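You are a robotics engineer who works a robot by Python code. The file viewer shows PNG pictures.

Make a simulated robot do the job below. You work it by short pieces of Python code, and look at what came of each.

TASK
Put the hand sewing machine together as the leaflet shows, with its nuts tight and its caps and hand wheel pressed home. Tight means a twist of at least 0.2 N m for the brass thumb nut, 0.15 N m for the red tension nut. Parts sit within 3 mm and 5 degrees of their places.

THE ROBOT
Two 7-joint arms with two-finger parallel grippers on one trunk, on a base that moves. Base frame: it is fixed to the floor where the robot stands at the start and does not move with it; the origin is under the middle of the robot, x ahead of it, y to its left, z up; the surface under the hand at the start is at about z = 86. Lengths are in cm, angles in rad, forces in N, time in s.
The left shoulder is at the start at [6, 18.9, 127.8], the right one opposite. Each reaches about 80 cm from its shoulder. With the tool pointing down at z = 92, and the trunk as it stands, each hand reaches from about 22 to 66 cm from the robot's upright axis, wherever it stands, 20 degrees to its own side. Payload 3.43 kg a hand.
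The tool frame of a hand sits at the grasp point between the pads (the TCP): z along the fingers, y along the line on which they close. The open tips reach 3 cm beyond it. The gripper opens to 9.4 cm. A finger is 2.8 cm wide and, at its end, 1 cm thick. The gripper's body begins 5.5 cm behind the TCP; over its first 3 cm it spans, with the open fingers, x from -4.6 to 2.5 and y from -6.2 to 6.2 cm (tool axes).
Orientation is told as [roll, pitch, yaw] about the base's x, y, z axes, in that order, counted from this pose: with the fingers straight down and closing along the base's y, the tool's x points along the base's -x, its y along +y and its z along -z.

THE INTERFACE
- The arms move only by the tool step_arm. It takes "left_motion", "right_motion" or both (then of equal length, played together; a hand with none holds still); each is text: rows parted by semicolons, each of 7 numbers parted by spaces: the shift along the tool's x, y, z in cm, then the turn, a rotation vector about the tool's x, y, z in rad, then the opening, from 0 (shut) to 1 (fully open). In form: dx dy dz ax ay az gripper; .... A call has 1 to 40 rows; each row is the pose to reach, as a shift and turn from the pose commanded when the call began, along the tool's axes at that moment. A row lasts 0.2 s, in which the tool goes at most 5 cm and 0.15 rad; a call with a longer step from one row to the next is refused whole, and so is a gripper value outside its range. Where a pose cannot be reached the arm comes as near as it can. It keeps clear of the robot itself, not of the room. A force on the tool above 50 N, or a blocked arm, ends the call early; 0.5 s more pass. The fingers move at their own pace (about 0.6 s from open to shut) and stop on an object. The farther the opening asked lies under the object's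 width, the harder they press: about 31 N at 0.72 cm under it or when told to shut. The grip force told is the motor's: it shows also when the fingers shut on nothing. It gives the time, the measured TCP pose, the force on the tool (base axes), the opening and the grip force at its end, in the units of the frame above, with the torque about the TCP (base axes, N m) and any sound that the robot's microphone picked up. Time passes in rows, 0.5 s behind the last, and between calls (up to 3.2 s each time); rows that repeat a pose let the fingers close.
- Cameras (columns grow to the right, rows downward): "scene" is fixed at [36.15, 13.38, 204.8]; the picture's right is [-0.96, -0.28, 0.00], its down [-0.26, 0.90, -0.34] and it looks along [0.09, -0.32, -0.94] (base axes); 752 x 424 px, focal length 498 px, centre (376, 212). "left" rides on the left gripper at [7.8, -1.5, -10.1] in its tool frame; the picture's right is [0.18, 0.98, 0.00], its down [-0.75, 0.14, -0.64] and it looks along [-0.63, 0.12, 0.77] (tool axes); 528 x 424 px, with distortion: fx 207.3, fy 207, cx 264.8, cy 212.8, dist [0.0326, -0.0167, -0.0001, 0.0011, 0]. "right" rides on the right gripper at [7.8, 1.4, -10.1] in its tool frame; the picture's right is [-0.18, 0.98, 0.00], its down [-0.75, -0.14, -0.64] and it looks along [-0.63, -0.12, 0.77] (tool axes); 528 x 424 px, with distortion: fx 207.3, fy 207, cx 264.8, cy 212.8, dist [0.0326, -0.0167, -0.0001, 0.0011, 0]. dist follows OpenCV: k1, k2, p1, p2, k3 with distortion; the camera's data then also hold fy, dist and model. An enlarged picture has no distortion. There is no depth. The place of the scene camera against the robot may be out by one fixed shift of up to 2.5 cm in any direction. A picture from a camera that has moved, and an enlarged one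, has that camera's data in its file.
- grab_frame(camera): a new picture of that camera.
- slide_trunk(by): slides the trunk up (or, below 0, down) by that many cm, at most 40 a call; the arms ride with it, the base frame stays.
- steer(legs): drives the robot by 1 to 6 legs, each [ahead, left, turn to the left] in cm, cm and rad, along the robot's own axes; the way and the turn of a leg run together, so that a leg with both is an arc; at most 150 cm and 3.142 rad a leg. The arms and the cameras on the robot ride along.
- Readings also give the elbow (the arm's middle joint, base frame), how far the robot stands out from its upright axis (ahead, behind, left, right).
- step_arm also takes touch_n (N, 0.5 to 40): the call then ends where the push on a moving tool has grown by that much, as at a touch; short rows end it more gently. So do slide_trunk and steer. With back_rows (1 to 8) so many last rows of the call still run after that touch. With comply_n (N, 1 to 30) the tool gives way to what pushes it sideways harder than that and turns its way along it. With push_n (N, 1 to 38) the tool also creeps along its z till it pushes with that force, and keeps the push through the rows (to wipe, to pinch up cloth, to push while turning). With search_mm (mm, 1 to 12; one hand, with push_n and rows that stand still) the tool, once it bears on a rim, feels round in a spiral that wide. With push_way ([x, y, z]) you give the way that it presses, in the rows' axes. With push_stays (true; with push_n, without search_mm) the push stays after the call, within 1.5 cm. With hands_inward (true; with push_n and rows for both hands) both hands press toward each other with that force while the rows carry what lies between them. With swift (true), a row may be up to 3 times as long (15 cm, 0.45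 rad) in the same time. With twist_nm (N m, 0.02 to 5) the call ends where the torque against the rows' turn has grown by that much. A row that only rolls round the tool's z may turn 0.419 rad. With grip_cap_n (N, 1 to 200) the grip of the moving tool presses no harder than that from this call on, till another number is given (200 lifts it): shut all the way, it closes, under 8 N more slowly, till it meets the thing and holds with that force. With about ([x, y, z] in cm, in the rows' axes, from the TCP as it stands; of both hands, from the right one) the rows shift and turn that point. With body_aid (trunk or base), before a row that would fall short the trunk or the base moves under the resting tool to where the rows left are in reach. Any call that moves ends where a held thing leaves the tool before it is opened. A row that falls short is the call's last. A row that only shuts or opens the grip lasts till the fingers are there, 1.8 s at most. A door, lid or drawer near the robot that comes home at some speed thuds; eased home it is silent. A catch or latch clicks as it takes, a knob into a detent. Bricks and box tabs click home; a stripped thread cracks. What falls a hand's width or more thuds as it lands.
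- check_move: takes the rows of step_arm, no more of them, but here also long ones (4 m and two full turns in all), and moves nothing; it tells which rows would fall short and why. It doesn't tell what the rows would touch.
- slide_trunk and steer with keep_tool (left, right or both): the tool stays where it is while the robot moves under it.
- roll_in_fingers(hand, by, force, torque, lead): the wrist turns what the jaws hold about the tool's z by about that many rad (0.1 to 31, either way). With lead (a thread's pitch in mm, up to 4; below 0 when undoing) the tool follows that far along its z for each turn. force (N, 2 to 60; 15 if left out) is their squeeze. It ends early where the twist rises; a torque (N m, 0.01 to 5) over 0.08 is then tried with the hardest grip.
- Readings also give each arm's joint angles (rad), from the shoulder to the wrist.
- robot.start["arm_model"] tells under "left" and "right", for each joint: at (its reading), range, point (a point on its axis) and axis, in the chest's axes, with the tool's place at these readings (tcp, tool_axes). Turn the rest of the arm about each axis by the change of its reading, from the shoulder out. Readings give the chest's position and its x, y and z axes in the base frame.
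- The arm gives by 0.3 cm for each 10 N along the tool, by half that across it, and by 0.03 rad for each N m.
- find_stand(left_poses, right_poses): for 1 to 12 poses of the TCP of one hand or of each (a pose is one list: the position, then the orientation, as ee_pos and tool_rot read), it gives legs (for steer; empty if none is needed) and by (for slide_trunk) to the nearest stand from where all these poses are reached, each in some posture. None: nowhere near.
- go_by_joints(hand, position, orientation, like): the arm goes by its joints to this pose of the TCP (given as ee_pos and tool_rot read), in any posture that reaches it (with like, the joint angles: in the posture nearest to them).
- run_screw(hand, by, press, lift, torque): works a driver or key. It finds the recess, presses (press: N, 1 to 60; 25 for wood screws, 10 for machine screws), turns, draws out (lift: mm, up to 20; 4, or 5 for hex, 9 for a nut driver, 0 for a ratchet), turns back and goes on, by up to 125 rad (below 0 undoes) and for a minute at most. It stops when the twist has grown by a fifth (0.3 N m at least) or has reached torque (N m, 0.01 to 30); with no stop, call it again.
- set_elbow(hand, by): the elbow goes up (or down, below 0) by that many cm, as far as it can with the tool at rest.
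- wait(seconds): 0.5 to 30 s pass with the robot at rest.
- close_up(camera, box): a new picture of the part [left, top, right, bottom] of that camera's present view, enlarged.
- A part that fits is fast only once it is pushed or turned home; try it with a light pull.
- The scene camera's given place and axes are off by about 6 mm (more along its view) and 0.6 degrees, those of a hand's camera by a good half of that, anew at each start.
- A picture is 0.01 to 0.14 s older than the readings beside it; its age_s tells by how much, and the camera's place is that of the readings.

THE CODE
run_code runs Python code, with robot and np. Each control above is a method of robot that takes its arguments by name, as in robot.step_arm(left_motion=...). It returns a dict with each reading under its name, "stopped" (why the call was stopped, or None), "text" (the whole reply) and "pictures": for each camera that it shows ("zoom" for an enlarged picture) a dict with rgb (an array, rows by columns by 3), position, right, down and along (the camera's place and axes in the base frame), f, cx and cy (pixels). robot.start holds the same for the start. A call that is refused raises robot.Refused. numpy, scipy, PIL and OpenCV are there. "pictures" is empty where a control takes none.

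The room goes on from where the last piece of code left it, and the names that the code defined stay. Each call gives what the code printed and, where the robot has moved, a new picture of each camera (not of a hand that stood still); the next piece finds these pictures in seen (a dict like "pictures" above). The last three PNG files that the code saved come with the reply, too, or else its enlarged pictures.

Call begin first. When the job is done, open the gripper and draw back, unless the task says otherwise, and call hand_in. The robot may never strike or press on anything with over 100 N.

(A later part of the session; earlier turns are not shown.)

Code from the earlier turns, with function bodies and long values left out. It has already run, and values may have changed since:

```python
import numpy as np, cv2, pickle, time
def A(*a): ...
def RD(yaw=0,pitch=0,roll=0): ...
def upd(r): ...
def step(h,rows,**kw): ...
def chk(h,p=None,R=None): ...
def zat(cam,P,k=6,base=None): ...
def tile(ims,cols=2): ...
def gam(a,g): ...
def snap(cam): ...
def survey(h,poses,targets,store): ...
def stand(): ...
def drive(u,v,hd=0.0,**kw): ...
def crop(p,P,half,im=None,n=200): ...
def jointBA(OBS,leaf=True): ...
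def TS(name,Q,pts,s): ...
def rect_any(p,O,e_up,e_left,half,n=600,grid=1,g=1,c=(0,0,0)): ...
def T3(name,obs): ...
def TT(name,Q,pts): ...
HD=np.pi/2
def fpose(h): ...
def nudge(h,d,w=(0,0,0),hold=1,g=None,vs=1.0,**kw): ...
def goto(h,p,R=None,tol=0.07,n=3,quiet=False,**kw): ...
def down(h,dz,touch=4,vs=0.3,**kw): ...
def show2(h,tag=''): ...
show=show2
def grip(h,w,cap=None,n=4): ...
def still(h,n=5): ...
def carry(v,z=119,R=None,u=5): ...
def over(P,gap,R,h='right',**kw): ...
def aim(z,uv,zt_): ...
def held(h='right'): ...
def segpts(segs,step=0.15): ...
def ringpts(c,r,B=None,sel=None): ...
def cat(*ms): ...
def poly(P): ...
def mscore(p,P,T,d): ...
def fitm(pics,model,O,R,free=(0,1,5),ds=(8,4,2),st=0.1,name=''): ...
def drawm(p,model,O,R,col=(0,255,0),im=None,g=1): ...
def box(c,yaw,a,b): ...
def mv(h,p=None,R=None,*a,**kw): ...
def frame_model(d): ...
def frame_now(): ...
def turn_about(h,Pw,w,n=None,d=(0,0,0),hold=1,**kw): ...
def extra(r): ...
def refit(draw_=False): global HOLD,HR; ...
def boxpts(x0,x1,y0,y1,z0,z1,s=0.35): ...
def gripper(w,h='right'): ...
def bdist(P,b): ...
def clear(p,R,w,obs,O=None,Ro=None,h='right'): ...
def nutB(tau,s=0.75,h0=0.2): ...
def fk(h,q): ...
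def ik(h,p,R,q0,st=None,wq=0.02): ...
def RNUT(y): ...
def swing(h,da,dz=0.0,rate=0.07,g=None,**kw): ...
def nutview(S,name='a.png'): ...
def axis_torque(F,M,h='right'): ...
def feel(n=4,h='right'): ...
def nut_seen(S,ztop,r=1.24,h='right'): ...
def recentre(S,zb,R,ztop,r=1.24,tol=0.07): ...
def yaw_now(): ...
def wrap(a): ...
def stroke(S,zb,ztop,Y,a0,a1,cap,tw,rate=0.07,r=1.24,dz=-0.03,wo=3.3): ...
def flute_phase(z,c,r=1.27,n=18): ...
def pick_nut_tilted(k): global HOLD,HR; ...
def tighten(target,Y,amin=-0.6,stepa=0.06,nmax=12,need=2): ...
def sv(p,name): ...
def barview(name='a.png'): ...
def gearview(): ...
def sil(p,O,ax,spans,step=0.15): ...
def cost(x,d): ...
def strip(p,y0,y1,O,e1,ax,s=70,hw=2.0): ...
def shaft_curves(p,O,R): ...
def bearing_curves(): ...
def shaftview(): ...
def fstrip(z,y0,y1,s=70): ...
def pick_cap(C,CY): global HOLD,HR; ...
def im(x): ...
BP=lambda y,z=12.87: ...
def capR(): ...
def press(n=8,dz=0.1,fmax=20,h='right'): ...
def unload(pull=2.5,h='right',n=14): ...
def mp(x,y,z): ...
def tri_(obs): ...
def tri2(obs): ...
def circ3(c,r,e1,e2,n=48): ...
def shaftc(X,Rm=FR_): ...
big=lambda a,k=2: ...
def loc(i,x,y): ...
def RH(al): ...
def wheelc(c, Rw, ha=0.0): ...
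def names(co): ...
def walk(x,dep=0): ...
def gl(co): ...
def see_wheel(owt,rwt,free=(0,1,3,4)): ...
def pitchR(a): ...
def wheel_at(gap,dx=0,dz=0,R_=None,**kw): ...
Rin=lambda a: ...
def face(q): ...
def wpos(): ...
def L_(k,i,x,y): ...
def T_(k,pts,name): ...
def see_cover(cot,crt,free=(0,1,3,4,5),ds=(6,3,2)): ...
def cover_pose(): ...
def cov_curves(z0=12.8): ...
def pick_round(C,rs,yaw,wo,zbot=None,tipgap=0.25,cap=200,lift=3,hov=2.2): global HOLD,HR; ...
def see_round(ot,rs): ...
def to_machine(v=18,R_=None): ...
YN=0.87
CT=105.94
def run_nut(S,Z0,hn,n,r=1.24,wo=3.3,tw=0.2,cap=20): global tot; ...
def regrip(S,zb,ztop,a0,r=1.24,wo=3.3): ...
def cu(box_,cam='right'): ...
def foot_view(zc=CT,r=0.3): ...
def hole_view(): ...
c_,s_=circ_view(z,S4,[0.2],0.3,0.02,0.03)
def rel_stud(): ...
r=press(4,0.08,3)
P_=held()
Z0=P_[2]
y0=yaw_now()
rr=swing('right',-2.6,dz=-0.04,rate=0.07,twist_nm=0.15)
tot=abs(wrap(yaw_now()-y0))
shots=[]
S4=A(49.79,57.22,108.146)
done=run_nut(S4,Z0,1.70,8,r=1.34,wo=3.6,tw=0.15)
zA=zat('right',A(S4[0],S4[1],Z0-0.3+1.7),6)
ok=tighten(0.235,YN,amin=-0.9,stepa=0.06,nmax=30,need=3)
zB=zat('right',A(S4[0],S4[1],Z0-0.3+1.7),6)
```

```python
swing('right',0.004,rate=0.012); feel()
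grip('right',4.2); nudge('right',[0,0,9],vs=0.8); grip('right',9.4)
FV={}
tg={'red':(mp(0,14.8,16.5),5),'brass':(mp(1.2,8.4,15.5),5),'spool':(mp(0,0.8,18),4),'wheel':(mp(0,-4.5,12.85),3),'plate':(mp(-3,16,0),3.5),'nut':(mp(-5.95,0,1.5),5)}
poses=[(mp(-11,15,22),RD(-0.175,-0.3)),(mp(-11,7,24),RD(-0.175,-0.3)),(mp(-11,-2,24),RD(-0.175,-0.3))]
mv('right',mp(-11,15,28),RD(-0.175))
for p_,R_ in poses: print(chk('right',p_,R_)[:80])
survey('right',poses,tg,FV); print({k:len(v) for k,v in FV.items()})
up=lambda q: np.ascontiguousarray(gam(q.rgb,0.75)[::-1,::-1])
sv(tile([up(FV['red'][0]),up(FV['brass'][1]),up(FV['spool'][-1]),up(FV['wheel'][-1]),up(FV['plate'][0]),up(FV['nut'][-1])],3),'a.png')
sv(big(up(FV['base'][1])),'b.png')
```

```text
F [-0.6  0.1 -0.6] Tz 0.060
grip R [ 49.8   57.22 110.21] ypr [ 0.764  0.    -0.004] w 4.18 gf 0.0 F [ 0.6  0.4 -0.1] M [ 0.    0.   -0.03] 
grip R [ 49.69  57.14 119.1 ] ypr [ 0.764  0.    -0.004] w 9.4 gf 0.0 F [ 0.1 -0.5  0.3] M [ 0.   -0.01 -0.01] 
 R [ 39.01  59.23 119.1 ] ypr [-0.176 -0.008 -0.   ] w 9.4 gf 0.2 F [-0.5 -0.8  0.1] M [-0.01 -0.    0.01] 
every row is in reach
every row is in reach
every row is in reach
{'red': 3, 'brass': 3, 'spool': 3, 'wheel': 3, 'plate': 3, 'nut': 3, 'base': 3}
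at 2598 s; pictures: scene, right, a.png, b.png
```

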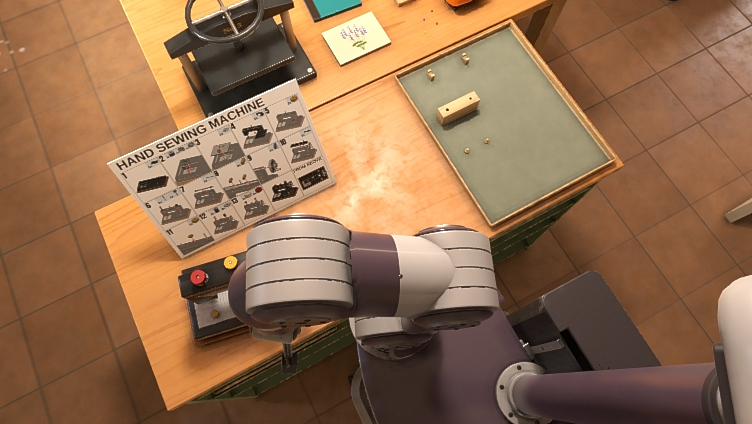

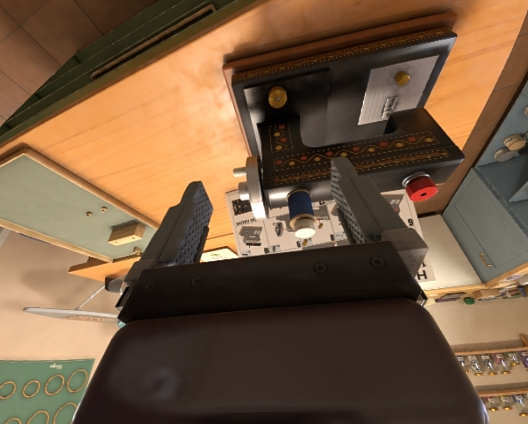

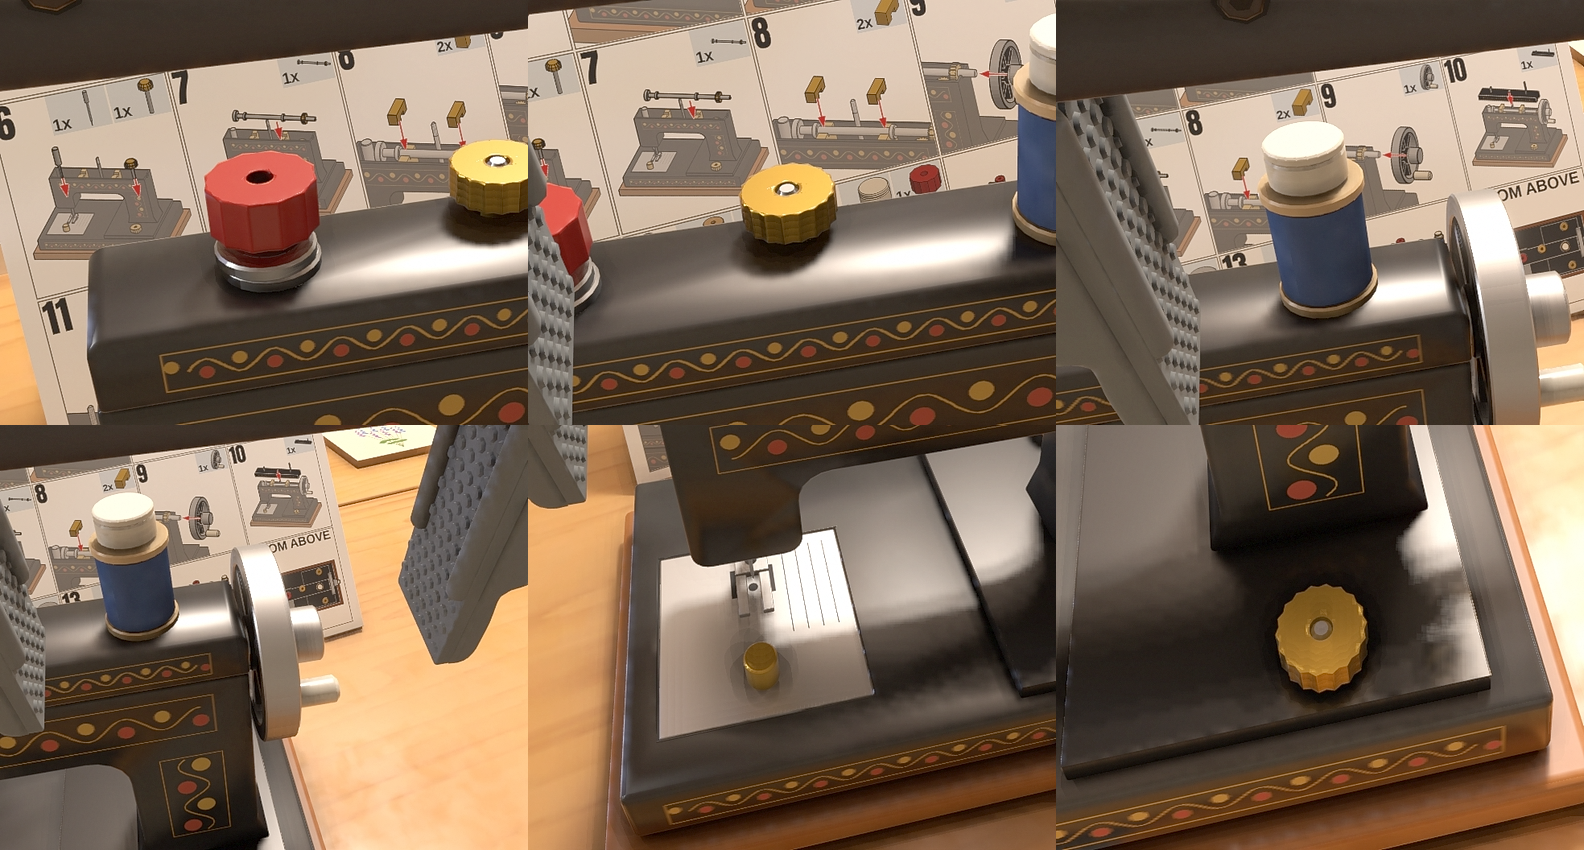

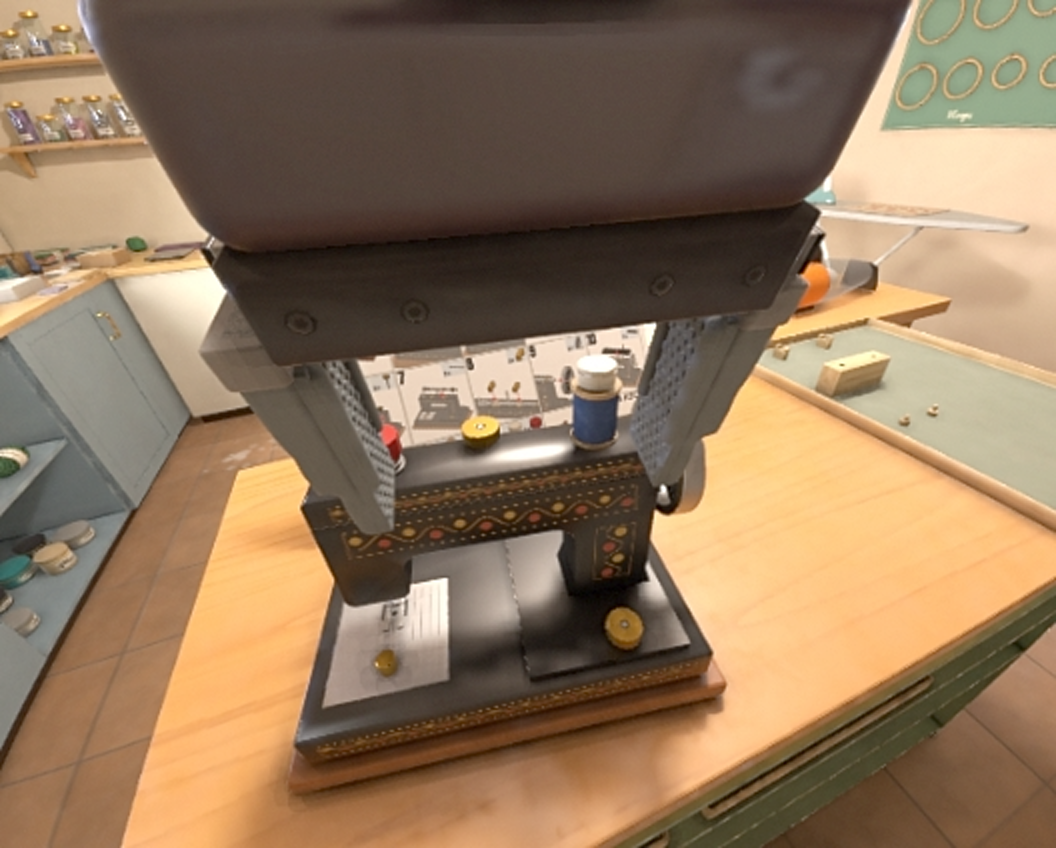

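```python
mv('right',mp(-11,-2,30),RD(-0.175)); carry(-25,z=121,R=RD(0.7))
s_,hd_=stand(); mv('right',A(s_[0]+30,s_[1]+32,121),RD(0.7),hold=2); show('right'); show('left')
r=upd(robot.wait(seconds=3)); print([l for l in r['text'].split('\n') if 'stops' in l or 'heard' in l])
now=snap('scene').rgb; st0=robot.start['pictures']['scene']['rgb']
sv(tile([st0,now]),'a.png'); sv(zat('scene',mp(0,7,8),3.5),'b.png')
```

```text
Traceback (most recent call last):
  File "code226", line 1, in <module>
    mv('right',mp(-11,-2,30),RD(-0.175)); carry(-25,z=121,R=RD(0.7))
    ~~^^^^^^^^^^^^^^^^^^^^^^^^^^^^^^^^^^
  File "code67", line 8, in mv
    if not c.startswith('every'): raise Stop(c)
                                  ^^^^^^^^^^^^^
Stop: right hand would fall short: row 2 (row 2: joint 4 at its end (1 is at the shoulder); short by 1.7 cm and 0.087 rad; another posture of the arm reaches the last pose; with body_aid the robot looks for a place from which the rows are in reach)
at 2598 s; pictures: scene
```

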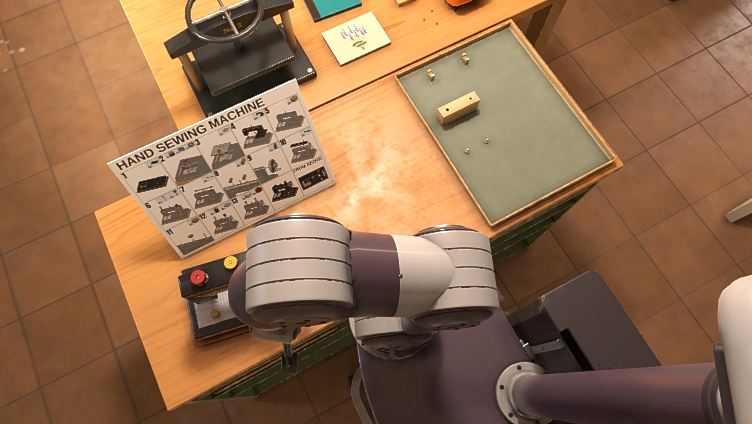

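```python
mv('right',mp(-11,12,29),RD(-0.175)); mv('right',A(40,54,121),RD(0.7))
drive(4,-22,HD); show('right'); show('left')
r=upd(robot.wait(seconds=3)); print([l for l in r['text'].split('\n') if 'stops' in l or 'heard' in l])
now=snap('scene').rgb; st0=robot.start['pictures']['scene']['rgb']
sv(tile([st0,now]),'a.png'); sv(zat('scene',mp(0,7,8),3.5),'b.png')
```

```text
R [ 38.37  56.17 119.95] ypr [-0.179 -0.001 -0.002] w 9.4 gf 0.1 F [ 0.2  0.5 -0.2] M [ 0.01  0.02 -0.01] 
 R [ 39.89  54.08 121.1 ] ypr [ 0.704 -0.002  0.   ] w 9.4 gf 0.0 F [ 0.1 -0.5 -0.5] M [-0.01 -0.02 -0.01] 
stand [  4.1 -21.5 138. ] 1.563 
 R [ 39.16   9.5  120.91] ypr [ 0.697  0.001 -0.003] w 9.4 gf 0.0 F [ 0.6  0.1 -0.1] M [-0.02  0.04  0.  ] 
 L [-11.09  13.01 129.61] ypr [ 1.573  0.002 -0.001] w 9.41 gf 0.1 F [0.1 0.1 0. ] M [ 0.02 -0.02  0.01] 
['stops so far: 1, the hardest at 65 N']
at 2607 s; pictures: scene, right, left, a.png, b.png
```

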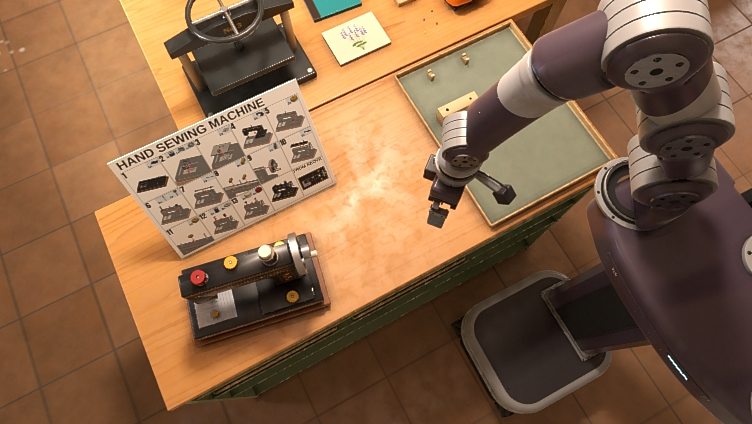

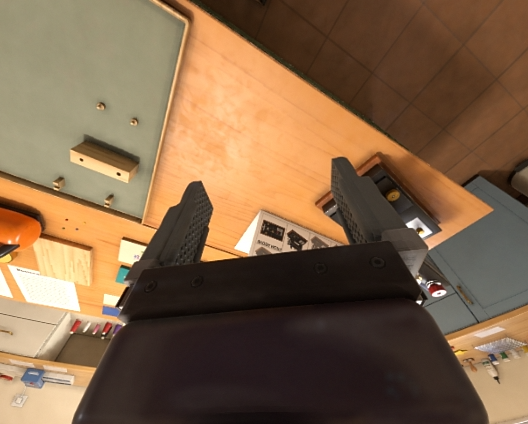

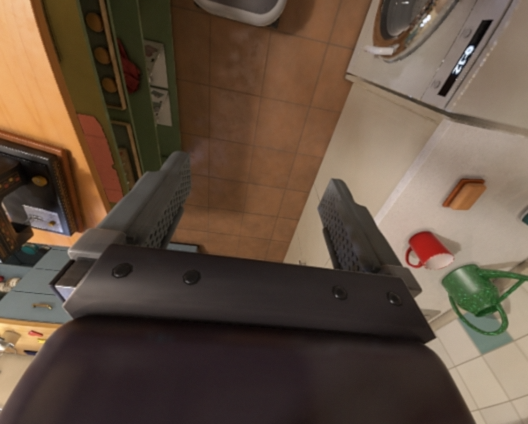

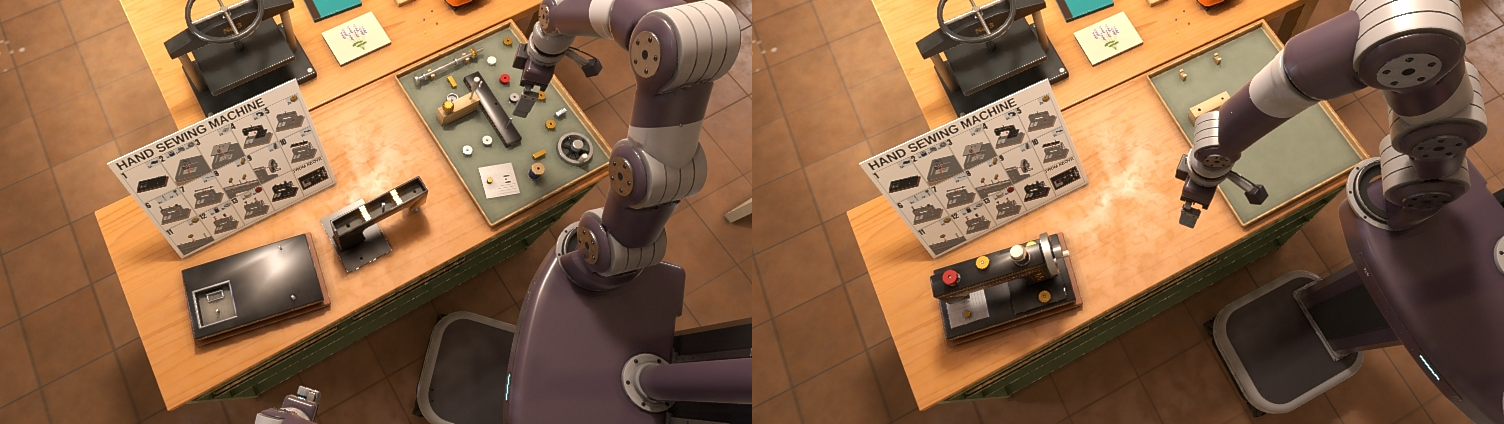

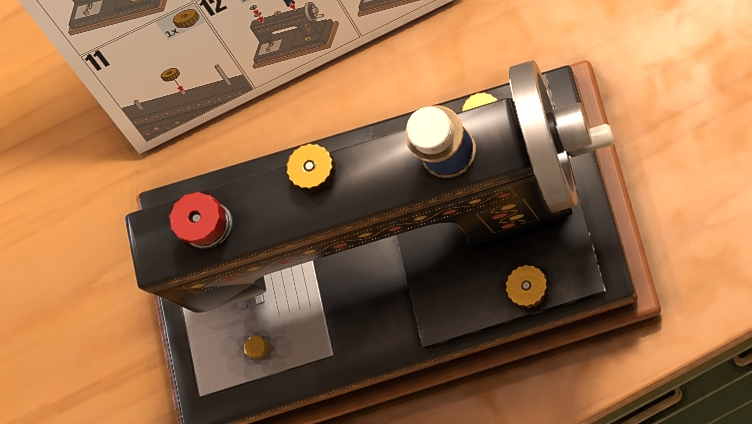

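Request:
hand_in()

```text
Handed in.
```

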